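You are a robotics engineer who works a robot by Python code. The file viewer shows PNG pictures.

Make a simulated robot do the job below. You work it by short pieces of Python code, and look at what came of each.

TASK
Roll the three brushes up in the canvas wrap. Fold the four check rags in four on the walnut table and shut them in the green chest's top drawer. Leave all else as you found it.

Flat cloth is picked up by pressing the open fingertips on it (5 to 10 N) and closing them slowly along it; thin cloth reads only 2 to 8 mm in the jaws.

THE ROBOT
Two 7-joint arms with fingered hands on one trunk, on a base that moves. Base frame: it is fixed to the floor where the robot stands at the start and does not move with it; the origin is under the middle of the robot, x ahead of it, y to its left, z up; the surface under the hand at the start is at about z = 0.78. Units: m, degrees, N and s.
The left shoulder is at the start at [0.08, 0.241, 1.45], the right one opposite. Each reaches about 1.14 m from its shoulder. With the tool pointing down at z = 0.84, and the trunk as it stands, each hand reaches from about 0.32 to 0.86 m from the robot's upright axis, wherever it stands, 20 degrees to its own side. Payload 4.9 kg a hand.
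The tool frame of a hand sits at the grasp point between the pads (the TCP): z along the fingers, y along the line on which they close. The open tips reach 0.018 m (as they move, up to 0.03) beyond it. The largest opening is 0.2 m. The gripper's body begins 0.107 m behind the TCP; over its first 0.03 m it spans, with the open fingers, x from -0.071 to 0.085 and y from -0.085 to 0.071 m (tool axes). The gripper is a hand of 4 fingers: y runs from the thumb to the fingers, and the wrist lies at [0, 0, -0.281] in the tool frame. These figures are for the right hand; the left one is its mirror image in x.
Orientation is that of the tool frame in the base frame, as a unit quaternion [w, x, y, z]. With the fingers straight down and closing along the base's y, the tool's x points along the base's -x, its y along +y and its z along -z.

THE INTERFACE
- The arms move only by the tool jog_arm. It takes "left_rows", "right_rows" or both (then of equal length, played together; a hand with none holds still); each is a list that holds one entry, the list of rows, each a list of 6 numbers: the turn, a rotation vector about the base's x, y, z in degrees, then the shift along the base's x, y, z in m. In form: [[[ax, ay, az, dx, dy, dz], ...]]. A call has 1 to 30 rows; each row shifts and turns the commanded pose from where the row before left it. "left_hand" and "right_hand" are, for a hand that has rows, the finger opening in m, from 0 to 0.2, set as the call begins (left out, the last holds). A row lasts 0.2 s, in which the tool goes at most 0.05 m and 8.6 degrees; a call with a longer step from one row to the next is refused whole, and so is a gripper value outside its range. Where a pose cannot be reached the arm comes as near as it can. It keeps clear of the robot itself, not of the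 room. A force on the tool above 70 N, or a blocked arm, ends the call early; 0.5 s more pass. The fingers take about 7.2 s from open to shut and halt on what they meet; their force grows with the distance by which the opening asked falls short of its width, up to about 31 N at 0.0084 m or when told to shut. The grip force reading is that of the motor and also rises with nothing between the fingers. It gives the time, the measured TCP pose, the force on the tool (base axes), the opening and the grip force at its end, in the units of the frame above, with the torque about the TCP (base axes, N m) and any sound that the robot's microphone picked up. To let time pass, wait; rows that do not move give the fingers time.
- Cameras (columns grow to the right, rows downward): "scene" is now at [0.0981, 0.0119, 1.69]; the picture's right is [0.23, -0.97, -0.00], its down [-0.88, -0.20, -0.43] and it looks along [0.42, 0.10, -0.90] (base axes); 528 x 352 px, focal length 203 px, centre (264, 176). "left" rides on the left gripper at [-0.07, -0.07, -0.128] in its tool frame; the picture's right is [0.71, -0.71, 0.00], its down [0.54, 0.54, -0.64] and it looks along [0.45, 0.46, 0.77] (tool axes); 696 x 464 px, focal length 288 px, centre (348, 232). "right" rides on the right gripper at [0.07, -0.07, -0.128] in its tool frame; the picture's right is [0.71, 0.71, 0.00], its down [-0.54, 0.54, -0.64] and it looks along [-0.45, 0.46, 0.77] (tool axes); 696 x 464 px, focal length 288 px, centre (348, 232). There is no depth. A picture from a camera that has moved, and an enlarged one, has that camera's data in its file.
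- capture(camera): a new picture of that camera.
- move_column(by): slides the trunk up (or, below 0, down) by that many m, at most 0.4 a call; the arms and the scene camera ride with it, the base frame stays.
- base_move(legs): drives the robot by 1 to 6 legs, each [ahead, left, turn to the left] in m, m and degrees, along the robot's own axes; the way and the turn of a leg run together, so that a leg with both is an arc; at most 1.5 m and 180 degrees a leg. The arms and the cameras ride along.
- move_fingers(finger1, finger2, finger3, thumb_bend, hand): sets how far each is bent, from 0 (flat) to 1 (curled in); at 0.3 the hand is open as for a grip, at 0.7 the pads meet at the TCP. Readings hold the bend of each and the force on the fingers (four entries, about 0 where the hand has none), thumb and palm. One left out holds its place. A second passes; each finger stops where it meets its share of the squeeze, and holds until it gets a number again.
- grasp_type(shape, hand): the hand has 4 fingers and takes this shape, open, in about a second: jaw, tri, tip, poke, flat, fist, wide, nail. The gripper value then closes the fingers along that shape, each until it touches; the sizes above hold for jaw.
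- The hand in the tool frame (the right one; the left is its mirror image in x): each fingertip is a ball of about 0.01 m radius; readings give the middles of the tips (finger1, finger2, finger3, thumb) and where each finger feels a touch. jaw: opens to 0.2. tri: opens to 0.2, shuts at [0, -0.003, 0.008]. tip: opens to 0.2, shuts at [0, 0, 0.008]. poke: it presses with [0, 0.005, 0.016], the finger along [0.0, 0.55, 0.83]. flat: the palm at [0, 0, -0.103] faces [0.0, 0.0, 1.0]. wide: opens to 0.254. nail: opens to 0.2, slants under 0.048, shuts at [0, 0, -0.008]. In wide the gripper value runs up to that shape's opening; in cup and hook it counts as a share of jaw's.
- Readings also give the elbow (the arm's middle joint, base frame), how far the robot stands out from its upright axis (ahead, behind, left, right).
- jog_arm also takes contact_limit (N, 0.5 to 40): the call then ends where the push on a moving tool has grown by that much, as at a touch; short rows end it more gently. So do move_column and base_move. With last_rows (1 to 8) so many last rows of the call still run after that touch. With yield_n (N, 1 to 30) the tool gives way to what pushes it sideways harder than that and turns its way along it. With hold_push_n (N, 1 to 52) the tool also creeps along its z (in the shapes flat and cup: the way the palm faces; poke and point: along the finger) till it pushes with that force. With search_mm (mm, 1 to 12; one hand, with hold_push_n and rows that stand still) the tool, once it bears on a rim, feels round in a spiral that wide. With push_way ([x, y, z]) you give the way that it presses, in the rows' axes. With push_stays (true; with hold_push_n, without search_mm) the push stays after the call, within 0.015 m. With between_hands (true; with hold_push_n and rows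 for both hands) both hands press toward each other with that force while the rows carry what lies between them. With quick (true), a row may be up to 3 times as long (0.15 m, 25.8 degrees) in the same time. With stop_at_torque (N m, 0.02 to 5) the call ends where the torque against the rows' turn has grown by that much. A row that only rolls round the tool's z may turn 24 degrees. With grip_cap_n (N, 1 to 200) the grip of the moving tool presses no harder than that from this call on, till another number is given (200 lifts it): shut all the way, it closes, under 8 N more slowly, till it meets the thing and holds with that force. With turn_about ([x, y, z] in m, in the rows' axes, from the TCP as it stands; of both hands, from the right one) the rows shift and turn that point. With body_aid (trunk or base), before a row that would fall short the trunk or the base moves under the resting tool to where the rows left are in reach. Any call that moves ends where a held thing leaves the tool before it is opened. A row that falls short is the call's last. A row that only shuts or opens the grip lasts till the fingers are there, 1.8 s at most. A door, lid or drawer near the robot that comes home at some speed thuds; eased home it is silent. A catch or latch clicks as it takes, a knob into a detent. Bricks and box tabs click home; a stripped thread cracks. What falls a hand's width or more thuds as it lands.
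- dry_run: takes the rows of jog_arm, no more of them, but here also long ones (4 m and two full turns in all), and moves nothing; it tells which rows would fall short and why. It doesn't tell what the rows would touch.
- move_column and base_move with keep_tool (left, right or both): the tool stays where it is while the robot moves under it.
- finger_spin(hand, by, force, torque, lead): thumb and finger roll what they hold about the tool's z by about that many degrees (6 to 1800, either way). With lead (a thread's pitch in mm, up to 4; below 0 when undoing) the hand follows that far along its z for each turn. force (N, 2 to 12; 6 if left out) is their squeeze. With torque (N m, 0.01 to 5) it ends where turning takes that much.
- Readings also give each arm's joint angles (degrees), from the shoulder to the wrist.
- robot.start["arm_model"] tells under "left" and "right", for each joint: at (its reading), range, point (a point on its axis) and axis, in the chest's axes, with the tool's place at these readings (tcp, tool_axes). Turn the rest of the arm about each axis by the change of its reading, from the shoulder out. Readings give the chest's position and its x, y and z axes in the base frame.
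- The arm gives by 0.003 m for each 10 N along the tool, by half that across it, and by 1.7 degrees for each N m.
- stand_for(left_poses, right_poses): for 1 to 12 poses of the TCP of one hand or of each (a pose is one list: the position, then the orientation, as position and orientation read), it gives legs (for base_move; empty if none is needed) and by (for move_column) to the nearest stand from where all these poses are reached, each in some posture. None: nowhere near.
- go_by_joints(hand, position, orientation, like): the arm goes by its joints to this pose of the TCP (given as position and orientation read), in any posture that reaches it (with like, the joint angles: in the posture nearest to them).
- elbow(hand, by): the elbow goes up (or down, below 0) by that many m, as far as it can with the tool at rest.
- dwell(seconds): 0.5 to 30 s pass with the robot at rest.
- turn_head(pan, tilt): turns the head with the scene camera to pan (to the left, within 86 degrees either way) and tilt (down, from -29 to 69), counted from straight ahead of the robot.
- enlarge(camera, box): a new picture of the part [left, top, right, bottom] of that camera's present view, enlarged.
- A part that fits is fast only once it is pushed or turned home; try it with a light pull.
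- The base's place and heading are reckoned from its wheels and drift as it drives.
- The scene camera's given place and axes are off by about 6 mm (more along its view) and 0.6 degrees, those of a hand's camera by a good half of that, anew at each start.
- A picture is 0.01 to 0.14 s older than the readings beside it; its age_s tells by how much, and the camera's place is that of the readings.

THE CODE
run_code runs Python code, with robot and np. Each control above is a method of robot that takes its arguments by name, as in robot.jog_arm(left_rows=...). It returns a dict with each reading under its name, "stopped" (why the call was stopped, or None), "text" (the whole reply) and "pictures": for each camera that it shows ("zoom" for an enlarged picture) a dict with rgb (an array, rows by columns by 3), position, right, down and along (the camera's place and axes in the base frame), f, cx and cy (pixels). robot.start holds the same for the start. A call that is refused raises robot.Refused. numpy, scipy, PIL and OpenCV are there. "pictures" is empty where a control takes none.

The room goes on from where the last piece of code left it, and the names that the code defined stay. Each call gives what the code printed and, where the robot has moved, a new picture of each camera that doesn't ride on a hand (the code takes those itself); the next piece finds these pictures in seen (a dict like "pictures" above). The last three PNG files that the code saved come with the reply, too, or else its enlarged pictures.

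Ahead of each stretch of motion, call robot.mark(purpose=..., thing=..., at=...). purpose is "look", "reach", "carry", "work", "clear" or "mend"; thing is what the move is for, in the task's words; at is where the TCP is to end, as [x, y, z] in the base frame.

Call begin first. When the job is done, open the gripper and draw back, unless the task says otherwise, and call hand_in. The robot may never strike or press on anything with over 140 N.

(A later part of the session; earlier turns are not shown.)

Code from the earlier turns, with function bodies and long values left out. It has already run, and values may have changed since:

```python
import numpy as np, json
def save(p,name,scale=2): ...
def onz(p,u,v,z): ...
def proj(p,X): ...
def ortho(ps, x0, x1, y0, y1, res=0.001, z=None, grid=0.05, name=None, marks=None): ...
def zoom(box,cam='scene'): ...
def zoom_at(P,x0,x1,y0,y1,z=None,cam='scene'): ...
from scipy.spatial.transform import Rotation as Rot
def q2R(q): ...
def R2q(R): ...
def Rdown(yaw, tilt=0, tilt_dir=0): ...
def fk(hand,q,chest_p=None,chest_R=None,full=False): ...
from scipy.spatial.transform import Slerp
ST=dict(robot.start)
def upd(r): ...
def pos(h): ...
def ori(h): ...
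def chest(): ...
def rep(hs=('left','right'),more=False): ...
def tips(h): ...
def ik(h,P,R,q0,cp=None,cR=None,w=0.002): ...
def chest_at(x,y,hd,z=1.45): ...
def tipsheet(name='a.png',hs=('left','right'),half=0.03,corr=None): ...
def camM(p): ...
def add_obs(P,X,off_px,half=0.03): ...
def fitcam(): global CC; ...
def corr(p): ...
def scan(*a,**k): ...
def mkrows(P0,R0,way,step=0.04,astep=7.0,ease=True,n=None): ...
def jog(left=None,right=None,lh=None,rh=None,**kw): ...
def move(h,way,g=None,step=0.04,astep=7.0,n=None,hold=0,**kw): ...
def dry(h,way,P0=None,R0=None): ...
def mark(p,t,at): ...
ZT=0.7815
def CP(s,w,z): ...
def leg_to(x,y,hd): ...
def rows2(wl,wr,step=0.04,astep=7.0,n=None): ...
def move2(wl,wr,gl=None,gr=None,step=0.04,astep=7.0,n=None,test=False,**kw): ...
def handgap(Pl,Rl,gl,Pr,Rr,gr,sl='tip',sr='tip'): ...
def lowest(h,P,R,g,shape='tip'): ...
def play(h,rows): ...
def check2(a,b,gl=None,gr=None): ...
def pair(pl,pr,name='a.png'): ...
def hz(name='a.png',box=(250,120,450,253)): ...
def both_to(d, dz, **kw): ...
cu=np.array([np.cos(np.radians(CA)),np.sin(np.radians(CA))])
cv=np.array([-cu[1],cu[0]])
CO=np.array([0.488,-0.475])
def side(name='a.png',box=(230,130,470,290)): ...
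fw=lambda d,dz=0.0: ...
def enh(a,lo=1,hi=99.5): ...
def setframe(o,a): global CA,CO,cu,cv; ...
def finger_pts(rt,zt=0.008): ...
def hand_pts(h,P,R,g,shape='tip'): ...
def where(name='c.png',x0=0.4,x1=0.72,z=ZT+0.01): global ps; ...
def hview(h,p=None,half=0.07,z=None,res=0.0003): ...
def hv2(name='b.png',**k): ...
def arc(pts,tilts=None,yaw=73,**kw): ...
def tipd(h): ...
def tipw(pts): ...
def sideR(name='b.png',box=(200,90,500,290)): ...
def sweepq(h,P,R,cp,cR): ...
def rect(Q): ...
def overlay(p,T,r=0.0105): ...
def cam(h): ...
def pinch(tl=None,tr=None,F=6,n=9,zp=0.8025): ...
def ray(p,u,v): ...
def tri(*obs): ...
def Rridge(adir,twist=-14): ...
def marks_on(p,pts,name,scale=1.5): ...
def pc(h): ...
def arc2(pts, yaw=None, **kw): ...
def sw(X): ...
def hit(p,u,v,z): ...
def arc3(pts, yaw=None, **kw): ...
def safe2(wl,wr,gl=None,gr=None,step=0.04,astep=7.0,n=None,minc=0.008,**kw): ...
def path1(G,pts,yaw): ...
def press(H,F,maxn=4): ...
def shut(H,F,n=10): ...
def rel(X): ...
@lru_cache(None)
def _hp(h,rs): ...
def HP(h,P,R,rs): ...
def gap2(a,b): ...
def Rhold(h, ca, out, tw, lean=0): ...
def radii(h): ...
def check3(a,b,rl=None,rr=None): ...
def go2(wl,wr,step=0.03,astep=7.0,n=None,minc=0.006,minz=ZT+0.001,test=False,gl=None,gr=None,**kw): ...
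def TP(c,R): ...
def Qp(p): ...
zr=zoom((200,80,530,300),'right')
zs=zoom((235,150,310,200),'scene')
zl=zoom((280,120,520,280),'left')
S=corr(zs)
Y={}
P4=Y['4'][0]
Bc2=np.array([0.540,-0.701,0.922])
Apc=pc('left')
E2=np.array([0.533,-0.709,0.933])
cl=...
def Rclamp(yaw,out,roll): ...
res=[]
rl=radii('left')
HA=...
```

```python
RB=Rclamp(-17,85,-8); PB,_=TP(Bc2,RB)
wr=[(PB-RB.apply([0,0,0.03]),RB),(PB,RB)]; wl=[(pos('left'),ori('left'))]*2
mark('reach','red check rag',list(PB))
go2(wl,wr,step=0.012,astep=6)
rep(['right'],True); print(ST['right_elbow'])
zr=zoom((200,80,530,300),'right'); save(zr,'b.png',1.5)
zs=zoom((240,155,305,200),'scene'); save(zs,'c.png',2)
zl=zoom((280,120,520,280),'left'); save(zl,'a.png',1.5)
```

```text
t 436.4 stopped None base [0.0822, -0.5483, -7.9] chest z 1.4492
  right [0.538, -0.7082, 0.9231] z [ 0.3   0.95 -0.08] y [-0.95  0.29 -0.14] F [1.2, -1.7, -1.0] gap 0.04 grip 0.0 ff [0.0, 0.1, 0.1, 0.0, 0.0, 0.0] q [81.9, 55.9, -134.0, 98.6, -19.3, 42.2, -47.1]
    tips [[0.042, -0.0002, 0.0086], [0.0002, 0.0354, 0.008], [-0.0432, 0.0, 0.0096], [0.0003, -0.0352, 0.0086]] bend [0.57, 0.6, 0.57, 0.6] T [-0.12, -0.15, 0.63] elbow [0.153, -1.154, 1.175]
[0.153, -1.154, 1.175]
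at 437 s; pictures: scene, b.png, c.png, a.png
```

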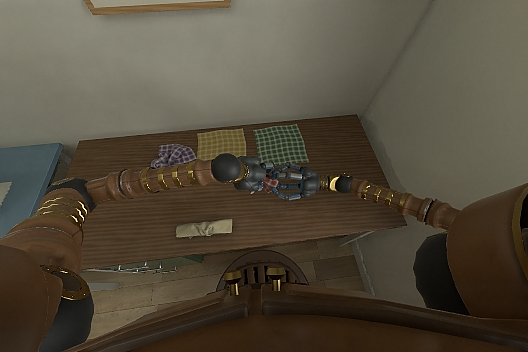

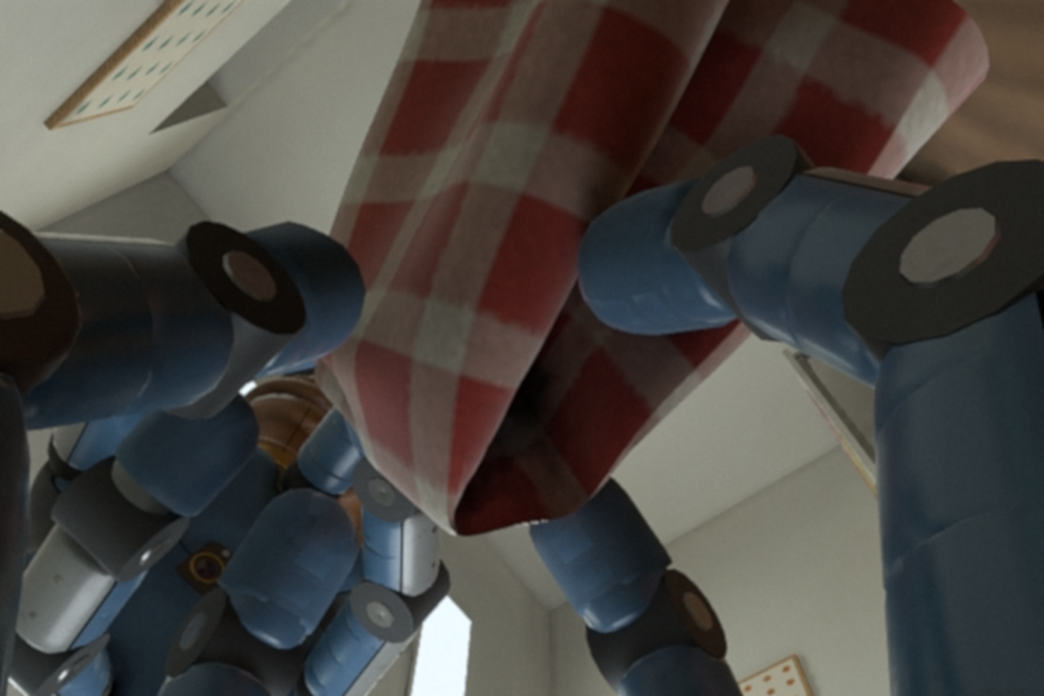

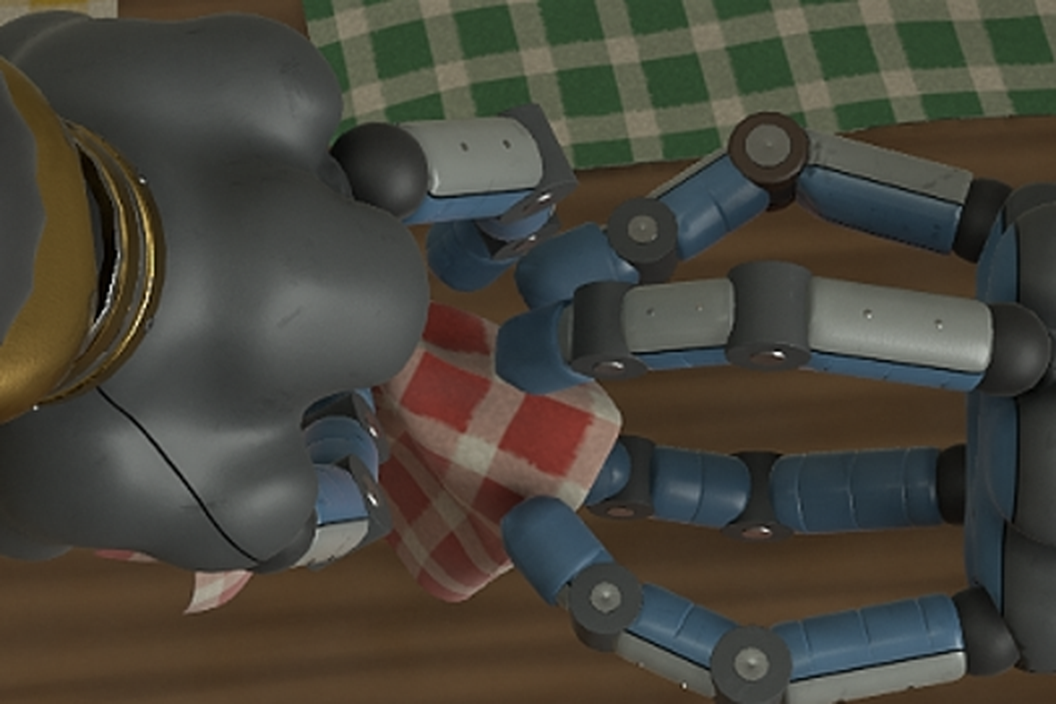

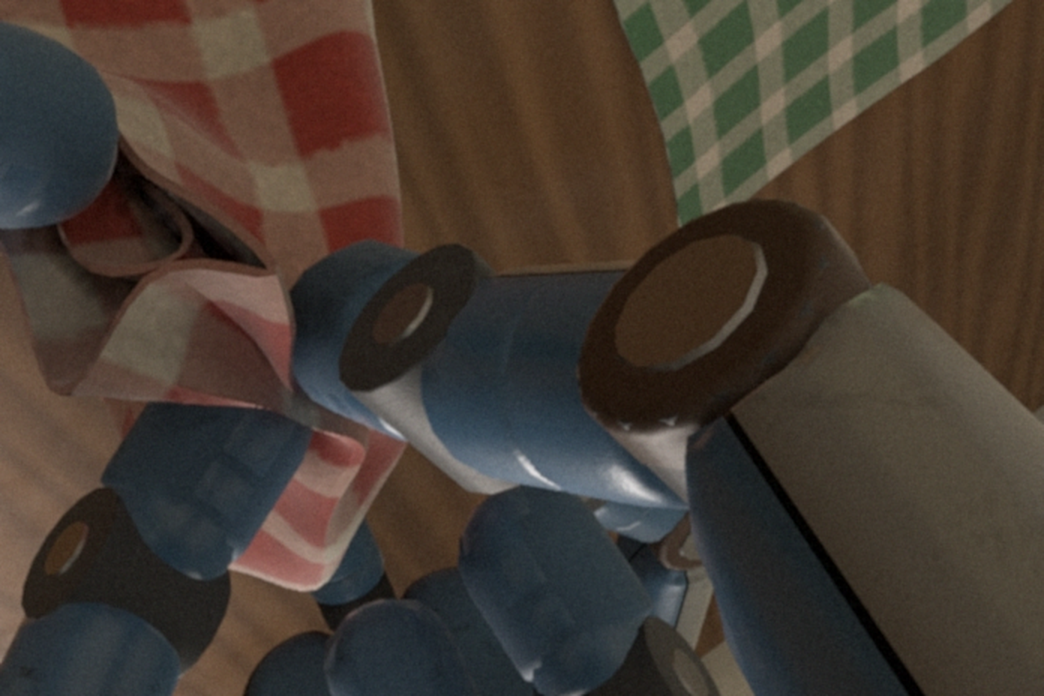

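```python
RB=Rclamp(-17,89,-2); PB,_=TP(Bc2+[0,0,-0.001],RB)
go2([(pos('left'),ori('left'))],[(PB,RB)],step=0.01,astep=4)
r=upd(robot.move_fingers(finger2=0.76,thumb_bend=0.76,hand='right'))
rep(['right'],True); print(tipd('right'),tipd('left'))
zr=zoom((200,80,530,300),'right'); save(zr,'b.png',1.5)
zs=zoom((240,155,305,200),'scene'); save(zs,'c.png',2)
```

```text
t 438.9 stopped None base [0.0822, -0.5483, -7.9] chest z 1.4493
  right [0.5381, -0.7084, 0.9218] z [ 0.3   0.95 -0.02] y [-0.95  0.3  -0.04] F [2.8, -1.8, -0.7] gap 0.0276 grip 0.0 ff [0.0, 0.0, 0.0, 0.0, 0.0, 0.1] q [81.8, 53.9, -133.9, 95.3, -16.2, 46.8, -45.0]
    tips [[0.042, -0.0002, 0.0086], [-0.0009, 0.0153, 0.0067], [-0.0432, 0.0, 0.0096], [0.0003, -0.0048, 0.0056]] bend [0.57, 0.68, 0.57, 0.75] T [-0.1, -0.23, 0.98] elbow [0.154, -1.144, 1.163]
0.0202 0.0206
at 439 s; pictures: scene, b.png, c.png
```

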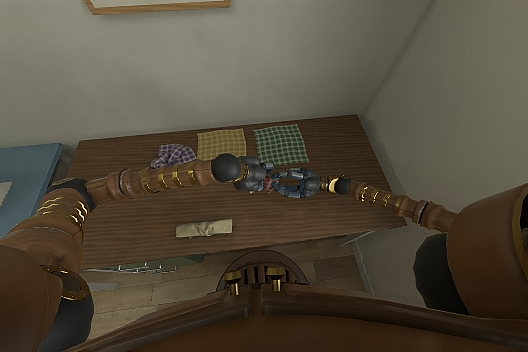

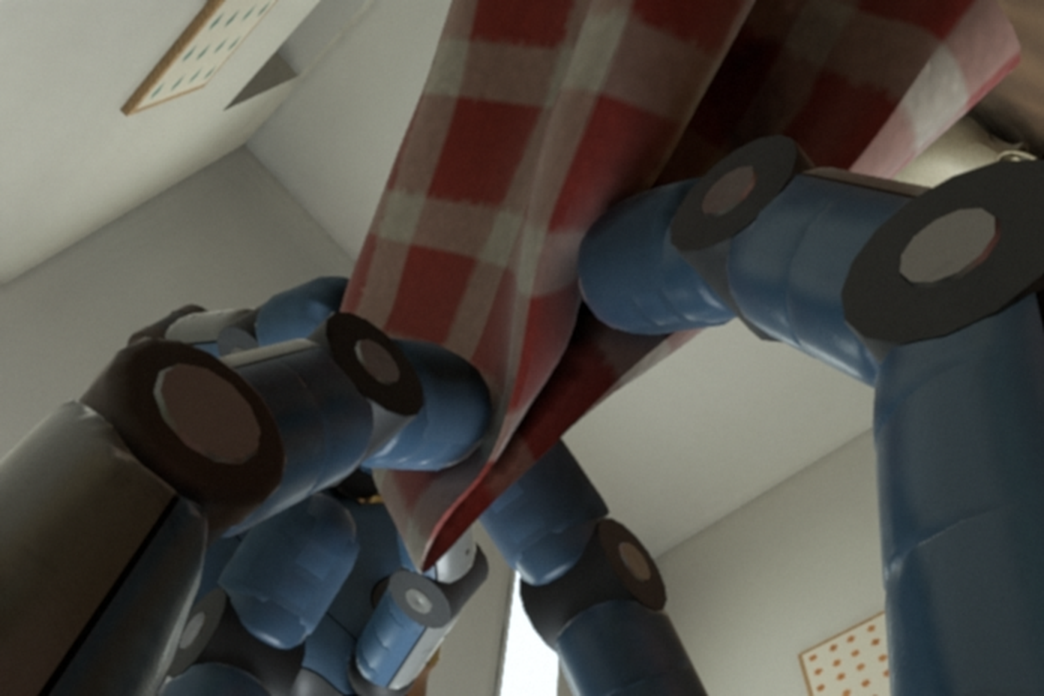

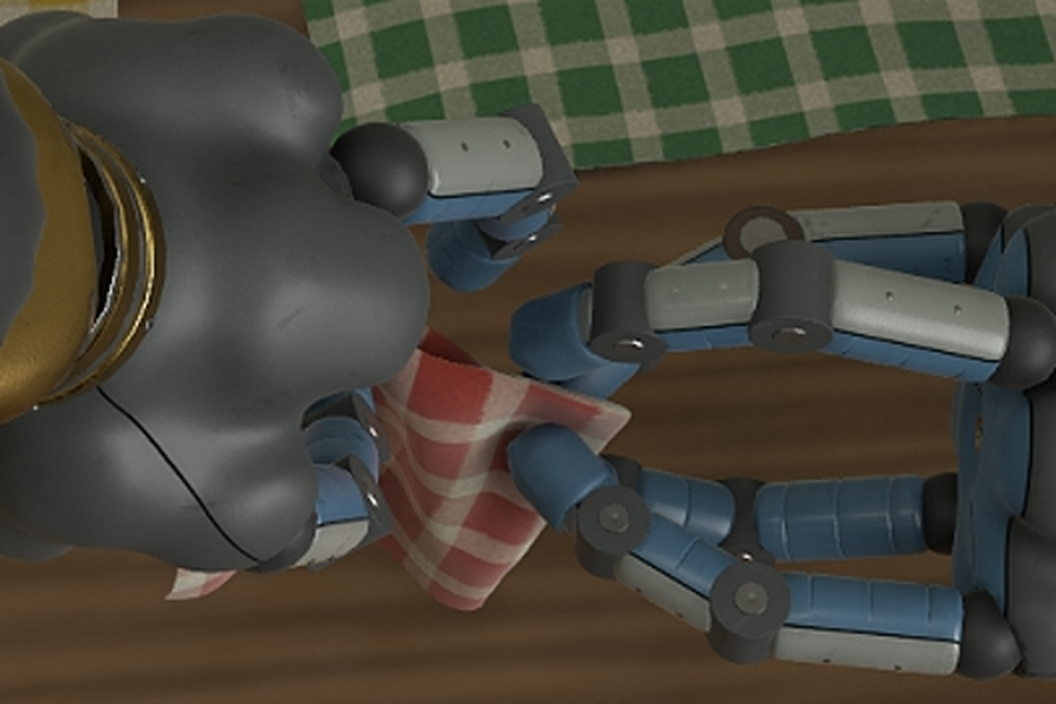

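```python
def pcx(h):
    t=np.array(ST[h+'_fingertips']); return (t[1]+t[3])/2
OL,OR=pcx('left'),pcx('right')
def pcw(h): return pos(h)+ori(h).apply(pcx(h))
print(pcw('left'),pcw('right'),np.linalg.norm(pcw('left')-pcw('right')))
HOLD=dict(d=0.073,ol=36,orr=38,tl=25,tr=25)
def hold2(c,ca,lean=0,**k):
    H=dict(HOLD); H.update(k)
    v=np.array([-np.sin(np.radians(ca)),np.cos(np.radians(ca)),0])
    Rl,Rr=Rhold('left',ca,H['ol'],H['tl'],lean),Rhold('right',ca,H['orr'],H['tr'],lean)
    c=np.array(c,float)
    return (c+v*H['d']/2-Rl.apply(OL),Rl),(c-v*H['d']/2-Rr.apply(OR),Rr)
def blend2(L1,R1,n=8,rexp=1.0):
    cl0,cr0=pcw('left'),pcw('right'); cl1=L1[0]+L1[1].apply(OL); cr1=R1[0]+R1[1].apply(OR)
    sl=Slerp([0,1],Rot.concatenate([ori('left'),L1[1]])); sr=Slerp([0,1],Rot.concatenate([ori('right'),R1[1]]))
    wl=[];wr=[]
    for t in np.linspace(0,1,n+1)[1:]:
        m=(cl0+cr0)/2*(1-t)+(cl1+cr1)/2*t; d=(cl0-cr0)*(1-t)+(cl1-cr1)*t
        d=d/np.linalg.norm(d)*(np.linalg.norm(cl0-cr0)*(1-t)+np.linalg.norm(cl1-cr1)*t)
        a,b=sl(t),sr(t**rexp); wl.append((m+d/2-a.apply(OL),a)); wr.append((m-d/2-b.apply(OR),b))
    return wl,wr
for k in (dict(),dict(tl=30,tr=15),dict(tl=30,tr=20,orr=42,ol=34)):
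  for rexp in (1.0,1.5):
    wl,wr=blend2(*hold2([0.50,-0.66,0.94],-10,0,**k),rexp=rexp); print(k,rexp); go2(wl,wr,step=0.015,astep=5,test=True)
```

```text
[ 0.5577704  -0.63952491  0.95427197] [ 0.53491344 -0.70096222  0.92178403] 0.0731604360892497
{} 1.0
NOT MOVED 14 [0.012 0.011 0.011 0.011 0.011 0.011 0.011 0.011 0.012 0.013 0.013 0.014
 0.015 0.015] 0.838 every row is in reach
left fingertips at the last pose, as n
{} 1.5
NOT MOVED 14 [0.013 0.015 0.015 0.016 0.016 0.016 0.016 0.016 0.016 0.016 0.016 0.015
 0.015 0.015] 0.839 every row is in reach
left fingertips at the last pose, as n
{'tl': 30, 'tr': 15} 1.0
NOT MOVED 13 [0.012 0.011 0.01  0.01  0.01  0.01  0.01  0.01  0.01  0.01  0.011 0.011
 0.012] 0.8382 every row is in reach
left fingertips at the last pose, as n
{'tl': 30, 'tr': 15} 1.5
NOT MOVED 13 [0.014 0.015 0.015 0.015 0.015 0.015 0.014 0.014 0.013 0.013 0.012 0.012
 0.012] 0.8393 every row is in reach
left fingertips at the last pose, as n
{'tl': 30, 'tr': 20, 'orr': 42, 'ol': 34} 1.0
NOT MOVED 13 [0.012 0.011 0.011 0.012 0.012 0.012 0.012 0.013 0.013 0.014 0.015 0.016
 0.016] 0.8381 every row is in reach
left fingertips at the last pose, as n
{'tl': 30, 'tr': 20, 'orr': 42, 'ol': 34} 1.5
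NOT MOVED 13 [0.014 0.015 0.016 0.017 0.017 0.017 0.017 0.017 0.017 0.016 0.016 0.016
 0.016] 0.8391 every row is in reach
left fingertips at the last pose, as n
at 440 s; pictures: scene
```

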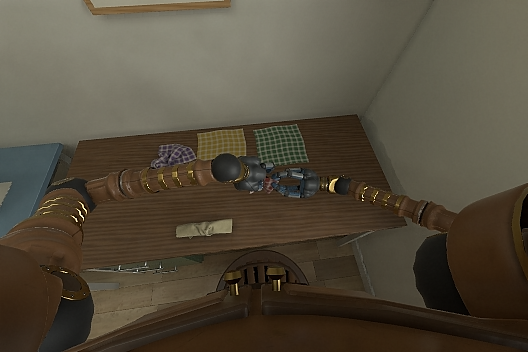

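```python
wl,wr=blend2(*hold2([0.50,-0.66,0.945],-10,0),rexp=1.5)
mark('work','red check rag',list(wl[-1][0]))
go2(wl,wr,step=0.012,astep=4.5)
rep(['left','right'],True); print(tipd('left'),tipd('right'))
pl,pr=cam('left'),cam('right'); pair(pl,pr,'a.png')
zs=zoom((230,160,305,215),'scene'); save(zs,'c.png',2)
```

```text
t 444.0 stopped None base [0.0822, -0.5483, -7.9] chest z 1.4487
  left [0.5087, -0.6205, 0.9506] z [-0.1  -0.57 -0.81] y [-0.95 -0.18  0.24] F [-0.7, -1.4, -0.4] gap 0.0313 grip 0.0 ff [0.1, 0.0, 0.0, 0.1, 0.0, 0.0] q [61.2, 55.8, -115.2, 127.4, 61.0, -60.1, -87.3]
    tips [[-0.0459, 0.0002, 0.0093], [-0.0028, 0.0124, 0.0068], [0.0446, -0.0001, 0.0074], [0.0002, -0.0081, 0.0071]] bend [0.56, 0.7, 0.56, 0.69] T [0.07, 0.05, 0.14] elbow [0.434, -0.056, 1.183]
  right [0.4978, -0.6986, 0.9512] z [ 0.11  0.61 -0.79] y [-0.95 -0.16 -0.26] F [0.7, -0.8, 0.1] gap 0.0276 grip 0.0 ff [0.0, 0.0, 0.0, 0.0, 0.0, 0.0] q [40.7, 101.5, -147.0, 129.4, -11.3, -7.5, -39.4]
    tips [[0.042, -0.0002, 0.0086], [-0.0001, 0.0152, 0.0082], [-0.0432, 0.0, 0.0096], [0.0003, -0.0048, 0.0056]] bend [0.57, 0.68, 0.57, 0.72] T [-0.11, 0.05, 0.33] elbow [0.434, -1.118, 1.504]
0.0207 0.0202
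at 444 s; pictures: scene, a.png, c.png
```

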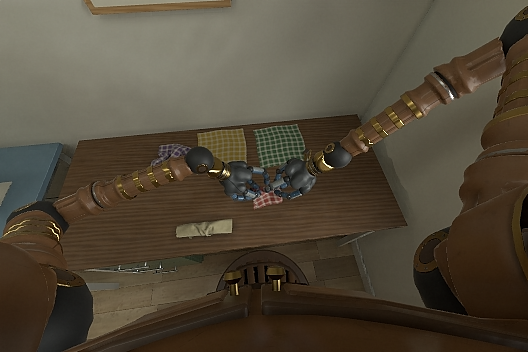

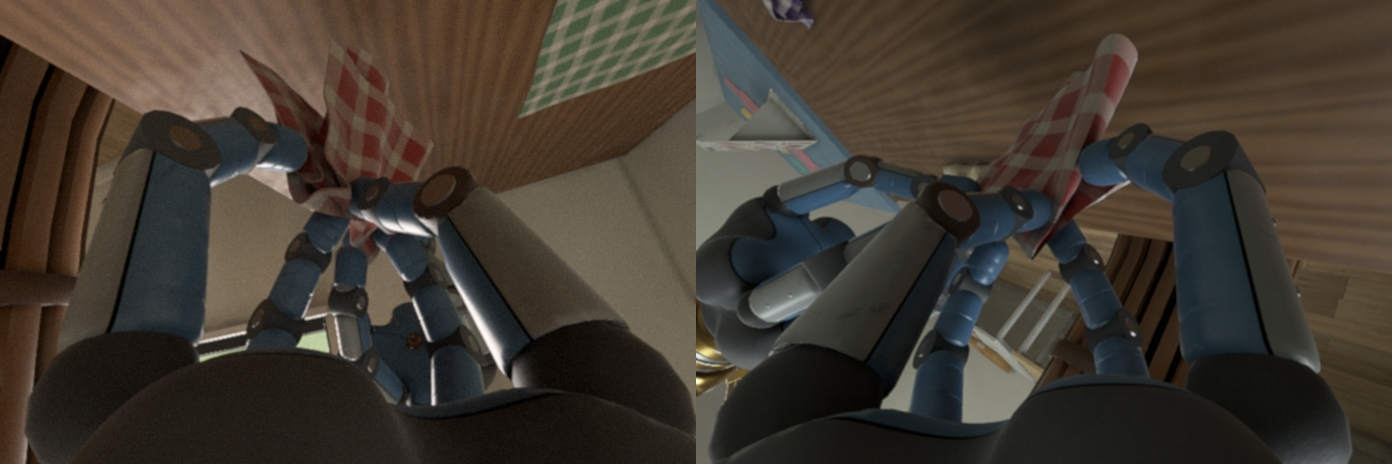

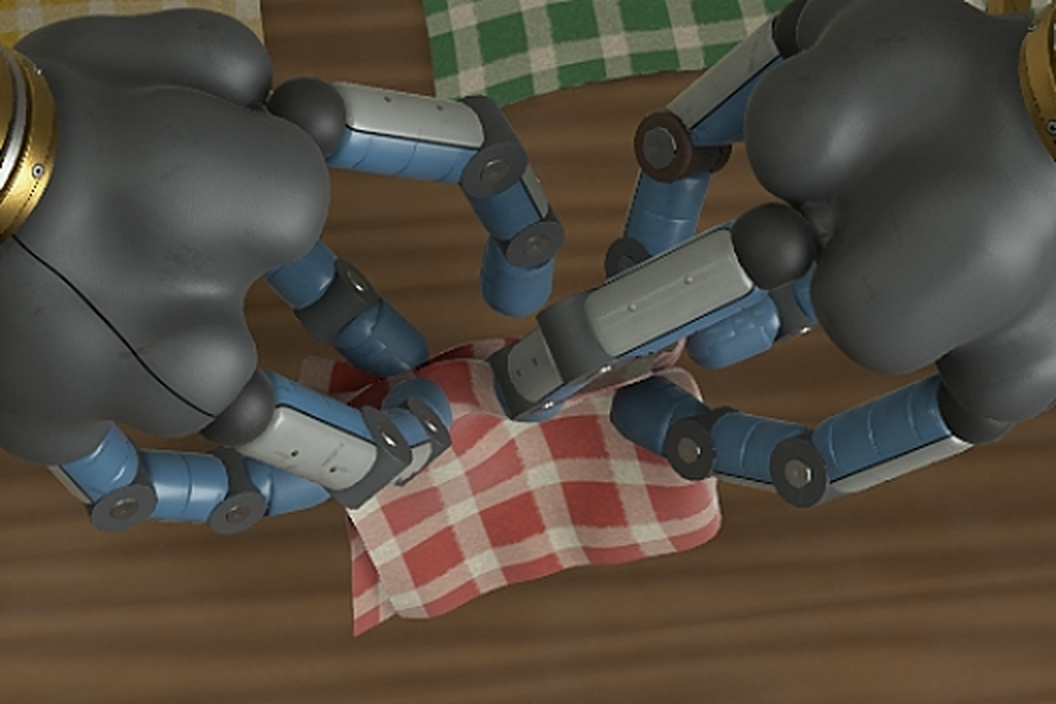

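```python
S=corr(zs); setframe([0.50,-0.66],-10)
def rel(X): return np.round([(X[:2]-CO)@cu,(X[:2]-CO)@cv,X[2]],3)
for nm,obs in [('near open',((S,355/2,633/2),(pl,242,52))),('far open',((pl,332,42),(S,305/2,360/2))),('far tube',((pr,419,38),(pl,432,143))),('near tube',((S,718/2,530/2),(pr,432,183)))]:
    t_=tri(*obs); print(nm,rel(t_[0]),t_[1])
print([rel(t) for t in tips('left')],[rel(t) for t in tips('right')])
a=zoom((190,20,460,200),'left'); b=zoom((250,20,520,260),'right'); pair(a,b,'a.png')
```

```text
near open [-0.042  0.058  0.825] [0.0007, 0.0007]
far open [0.029 0.076 0.877] [0.011, 0.011]
far tube [ 0.068 -0.056  0.87 ] [0.001, 0.001]
near tube [-0.025 -0.058  0.877] [0.0079, 0.0079]
[array([-0.018,  0.069,  0.919]), array([-0.011,  0.034,  0.947]), array([0.021, 0.003, 0.968]), array([0.009, 0.039, 0.943])] [array([ 0.022, -0.063,  0.921]), array([-0.009, -0.038,  0.941]), array([-0.013, -0.001,  0.968]), array([ 0.009, -0.034,  0.948])]
at 444 s; pictures: a.png
```

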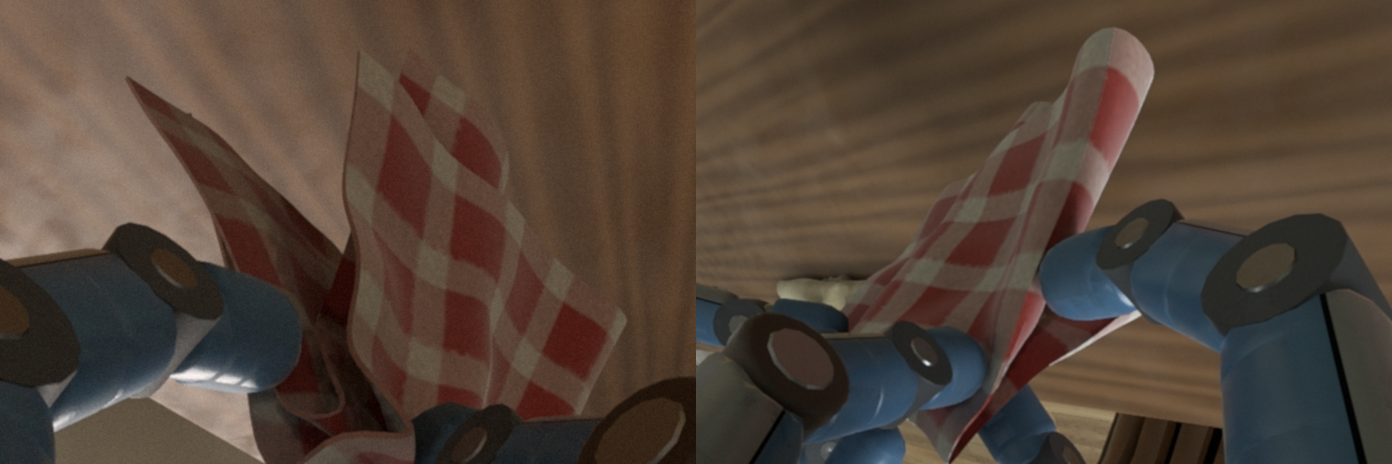

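```python
upd(robot.move_fingers(finger1=0.47,hand='right')); upd(robot.move_fingers(finger1=0.47,hand='left'))
rep(['left','right'],True); print(tipd('left'),tipd('right'))
pl,pr=cam('left'),cam('right'); pair(pl,pr,'b.png')
a=zoom((190,20,460,200),'left'); b=zoom((250,20,520,260),'right'); pair(a,b,'a.png')
zs=zoom((230,160,305,215),'scene'); save(zs,'c.png',2)
```

```text
t 446.4 stopped None base [0.0822, -0.5483, -7.9] chest z 1.4487
  left [0.5087, -0.6204, 0.9508] z [-0.1  -0.57 -0.81] y [-0.95 -0.18  0.24] F [-0.7, -1.7, -0.7] gap 0.0518 grip 0.0 ff [0.0, 0.0, 0.0, 0.1, 0.1, 0.0] q [61.2, 55.8, -115.2, 127.4, 61.0, -60.1, -87.3]
    tips [[-0.0658, -0.0001, 0.007], [-0.0028, 0.0124, 0.0068], [0.0446, -0.0001, 0.0074], [0.0002, -0.0081, 0.0071]] bend [0.47, 0.7, 0.56, 0.69] T [0.09, 0.08, 0.13] elbow [0.434, -0.056, 1.183]
  right [0.4977, -0.6986, 0.9512] z [ 0.11  0.61 -0.79] y [-0.95 -0.16 -0.26] F [0.7, -0.7, 0.1] gap 0.0524 grip 0.1 ff [0.0, 0.1, 0.0, 0.0, 0.0, 0.0] q [40.7, 101.5, -147.0, 129.4, -11.3, -7.5, -39.4]
    tips [[0.0664, -0.0001, 0.0075], [-0.0001, 0.0152, 0.0082], [-0.0432, 0.0, 0.0096], [-0.0002, -0.0058, 0.0054]] bend [0.47, 0.68, 0.57, 0.71] T [-0.1, 0.04, 0.33] elbow [0.434, -1.118, 1.504]
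0.0207 0.0212
at 447 s; pictures: scene, b.png, a.png, c.png
```

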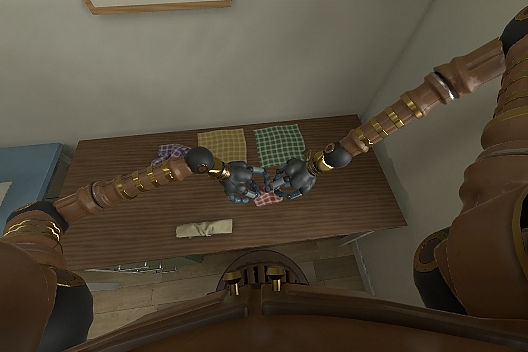

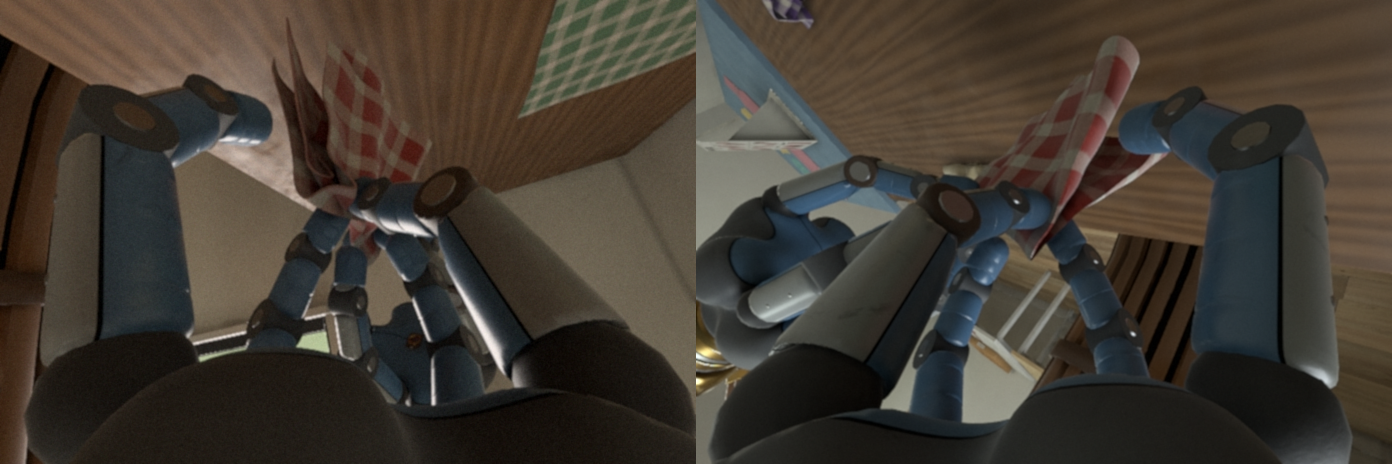

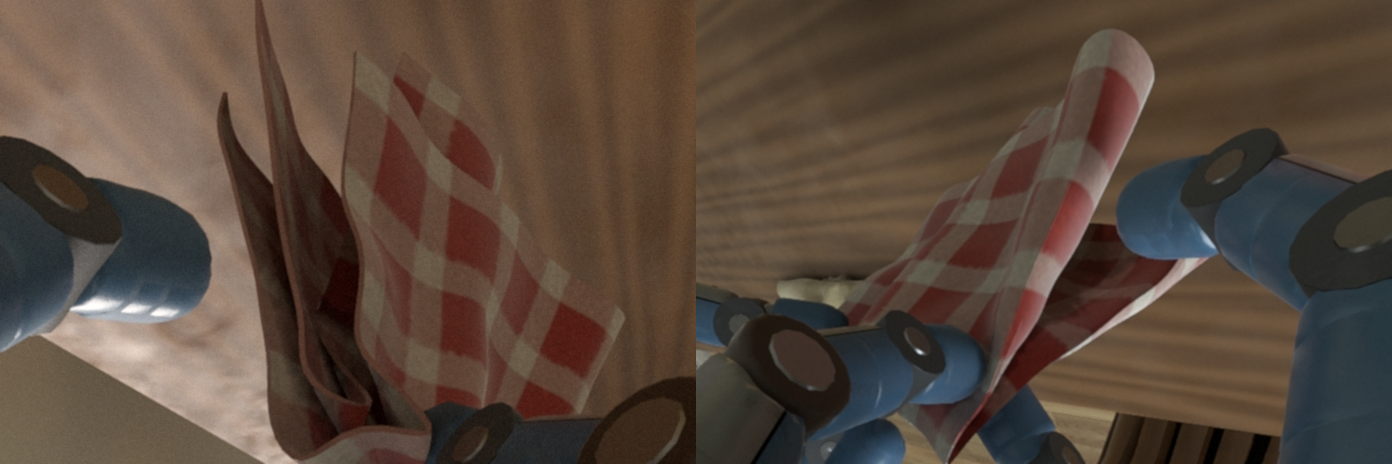

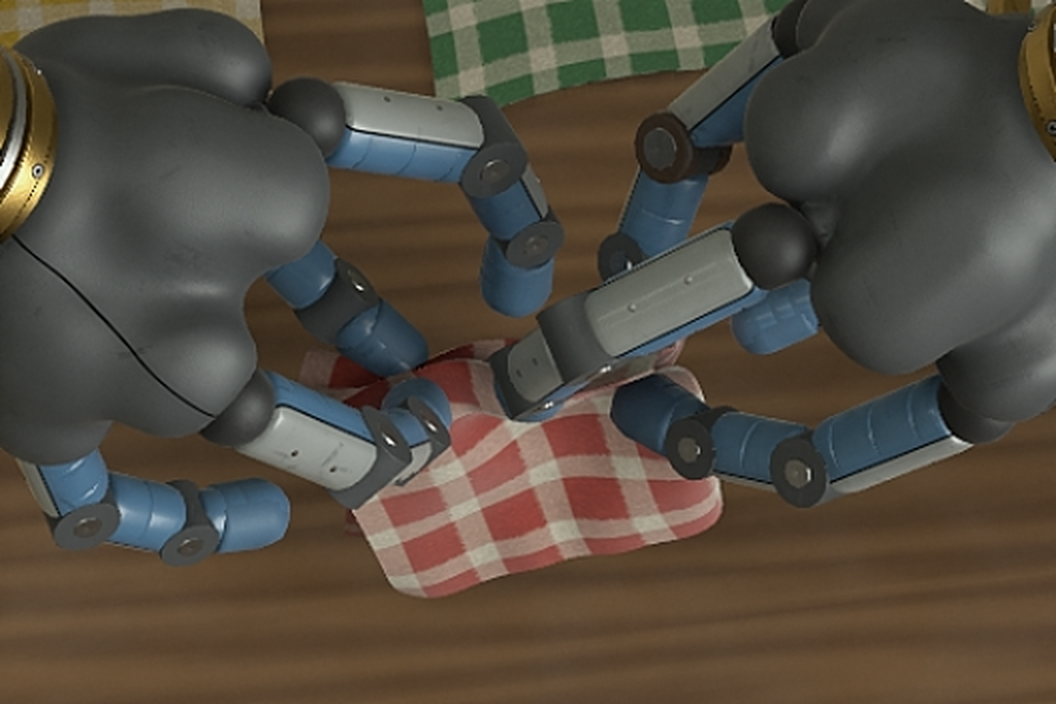

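```python
OL,OR=pcx('left'),pcx('right')
def lay(pts,ca=-10,**k):
    wl=[];wr=[]
    for s,z,ln in pts:
        L,R_=hold2(CP(s,0,z),ca,ln,**k); wl.append(L); wr.append(R_)
    return wl,wr
P1=[(0.07,0.94,-15),(0.115,0.925,-27),(0.075,0.895,-28),(0.04,0.872,-28)]
P2=[(0.005,0.845,-25)]
wl,wr=lay(P1+P2); go2(wl,wr,step=0.02,astep=5,test=True)
print(ik('right',*wr[-1],ST['right_joint angles']),ik('left',*wl[-1],ST['left_joint angles']))
```

```text
NOT MOVED 15 [0.015 0.015 0.015 0.015 0.015 0.015 0.016 0.016 0.016 0.016 0.016 0.016
 0.016 0.016 0.016] 0.7918 every row is in reach
left fingertips at the last pose, as n
(array([  63.5,   72.5, -146.5,  124.7,   -6.7,  -26.2,  -92.5]), 6.656529153974577e-05, 0.007088463395742312) (array([  75. ,   47.4, -136.2,  123.1,   23.2,  -43.4,  -92.5]), 1.2708619047135336e-05, 0.004557900801125693)
at 447 s; pictures: scene
```

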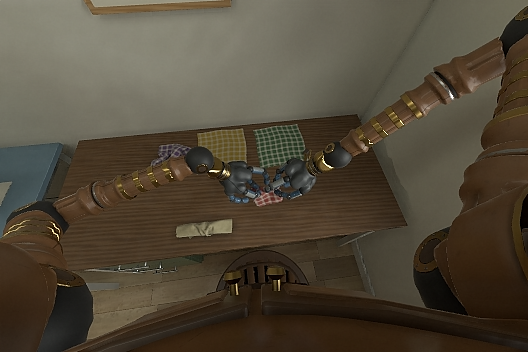

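```python
wl,wr=lay(P1); mark('work','red check rag',list(lay(P2)[0][-1][0]))
go2(wl,wr,step=0.016,astep=5)
rep(['left','right']); print(tipd('left'),tipd('right'),ST['right_elbow'])
pl,pr=cam('left'),cam('right'); pair(pl,pr,'b.png')
a=zoom((190,0,520,220),'left'); b=zoom((200,0,530,220),'right'); pair(a,b,'a.png')
zs=zoom((230,150,305,205),'scene'); save(zs,'c.png',2)
```

```text
t 450.8 stopped None base [0.0822, -0.5483, -7.9] chest z 1.4486
  left [0.5461, -0.6272, 0.8786] z [ 0.27 -0.65 -0.71] y [-0.96 -0.18 -0.2 ] F [-0.6, -3.3, 0.0] gap 0.0524 grip 0.0 ff [0.1, 0.0, 0.0, 0.0, 0.0, 0.0] q [73.2, 47.9, -131.4, 123.8, 25.4, -44.0, -94.4]
  right [0.5329, -0.7057, 0.8797] z [ 0.47  0.54 -0.7 ] y [-0.72 -0.21 -0.66] F [1.7, -1.1, 0.2] gap 0.0524 grip 0.0 ff [0.0, 0.0, 0.1, 0.1, 0.0, 0.0] q [55.3, 79.7, -146.7, 125.7, -18.6, -28.5, -73.9]
0.0203 0.0212 [0.338, -1.177, 1.335]
at 451 s; pictures: scene, b.png, a.png, c.png
```

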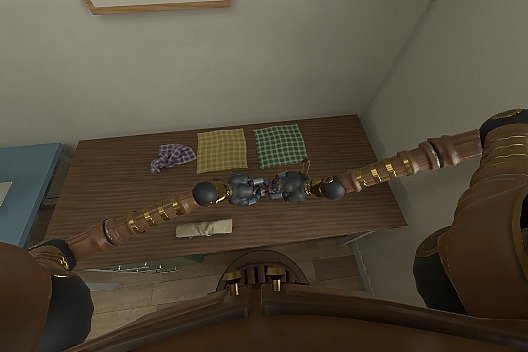

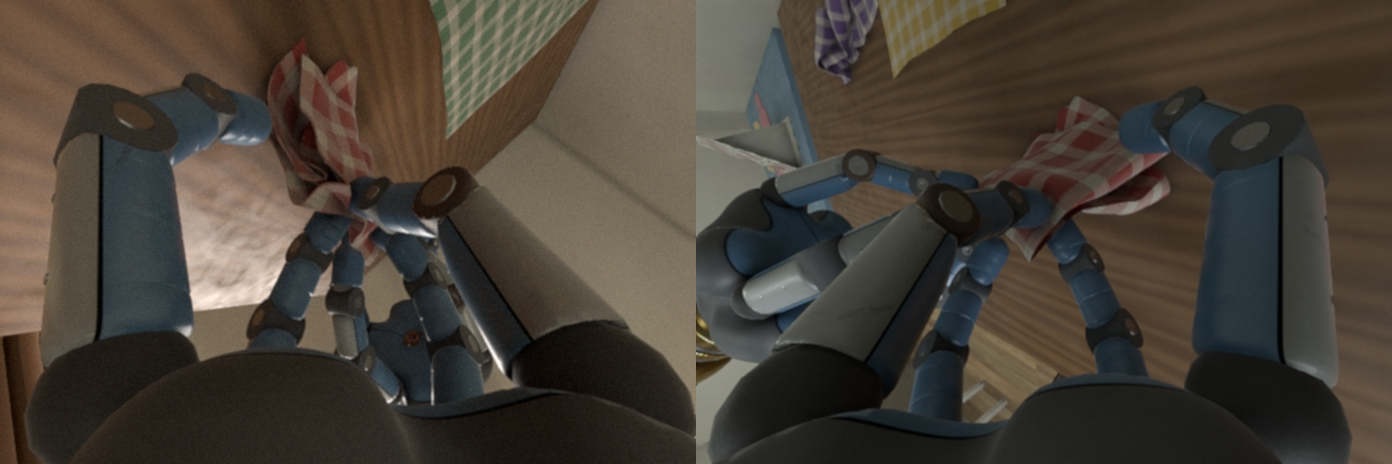

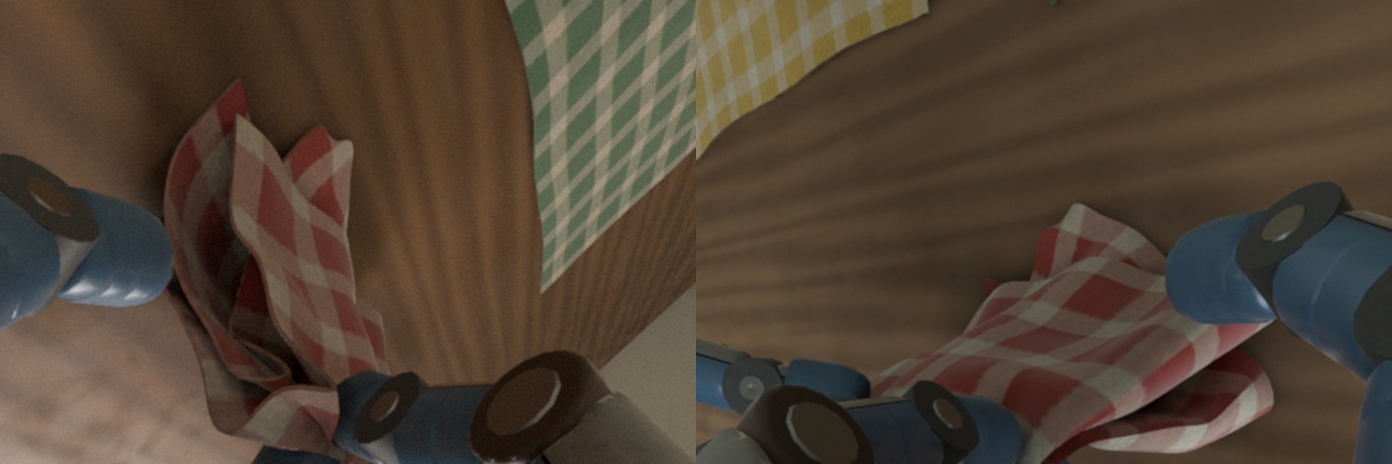

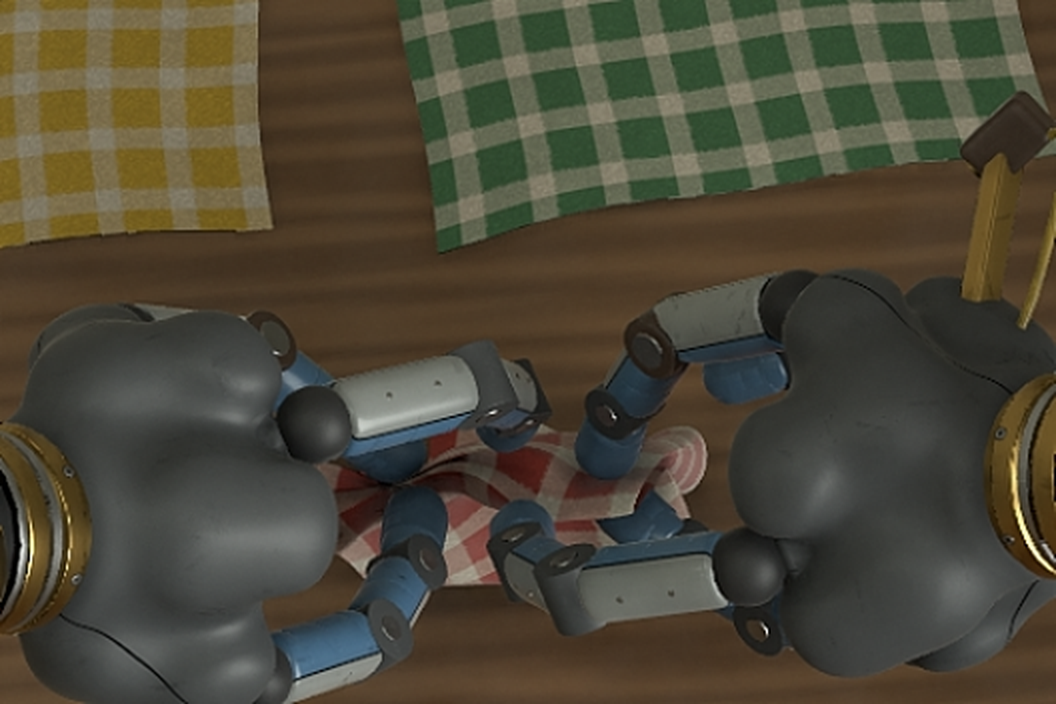

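```python
wl,wr=lay([(0.02,0.857,-27),(0.0,0.843,-25)]); go2(wl,wr,step=0.012,astep=5)
upd(robot.move_fingers(finger1=0.58,hand='right')); upd(robot.move_fingers(finger1=0.58,hand='left'))
print(radii('left'),radii('right'))
wl,wr=lay([(-0.018,0.826,-22)]); go2(wl,wr,step=0.008,astep=5,minz=ZT+0.003)
rep(['left','right']); print(tipd('left'),tipd('right'))
pl,pr=cam('left'),cam('right'); pair(pl,pr,'b.png')
a=zoom((190,0,580,260),'left'); b=zoom((170,0,560,260),'right'); pair(a,b,'a.png')
zs=zoom((230,160,305,215),'scene'); save(zs,'c.png',2)
```

```text
(0.044, 0.012, 0.045, 0.008) (0.042, 0.015, 0.043, 0.005)
NOT MOVED 6 [0.015 0.015 0.015 0.016 0.016 0.016] 0.7841 every row is in reach
left fingertips at the last pose, as n
t 454.8 stopped None base [0.0822, -0.5483, -7.9] chest z 1.4492
  left [0.5064, -0.6201, 0.8489] z [ 0.24 -0.64 -0.73] y [-0.97 -0.18 -0.16] F [1.2, -2.3, -1.0] gap 0.0285 grip 0.1 ff [0.0, 0.0, 0.0, 0.1, 0.0, 0.0] q [76.7, 47.1, -137.8, 123.6, 21.9, -43.3, -92.9]
  right [0.4945, -0.6992, 0.8509] z [ 0.44  0.54 -0.71] y [-0.76 -0.2  -0.62] F [0.8, -0.4, -1.7] gap 0.0279 grip 0.1 ff [0.1, 0.1, 0.0, 0.0, 0.0, 0.1] q [64.7, 71.5, -146.9, 125.3, -6.6, -27.3, -94.4]
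0.0203 0.0204
at 455 s; pictures: scene, b.png, a.png, c.png
```

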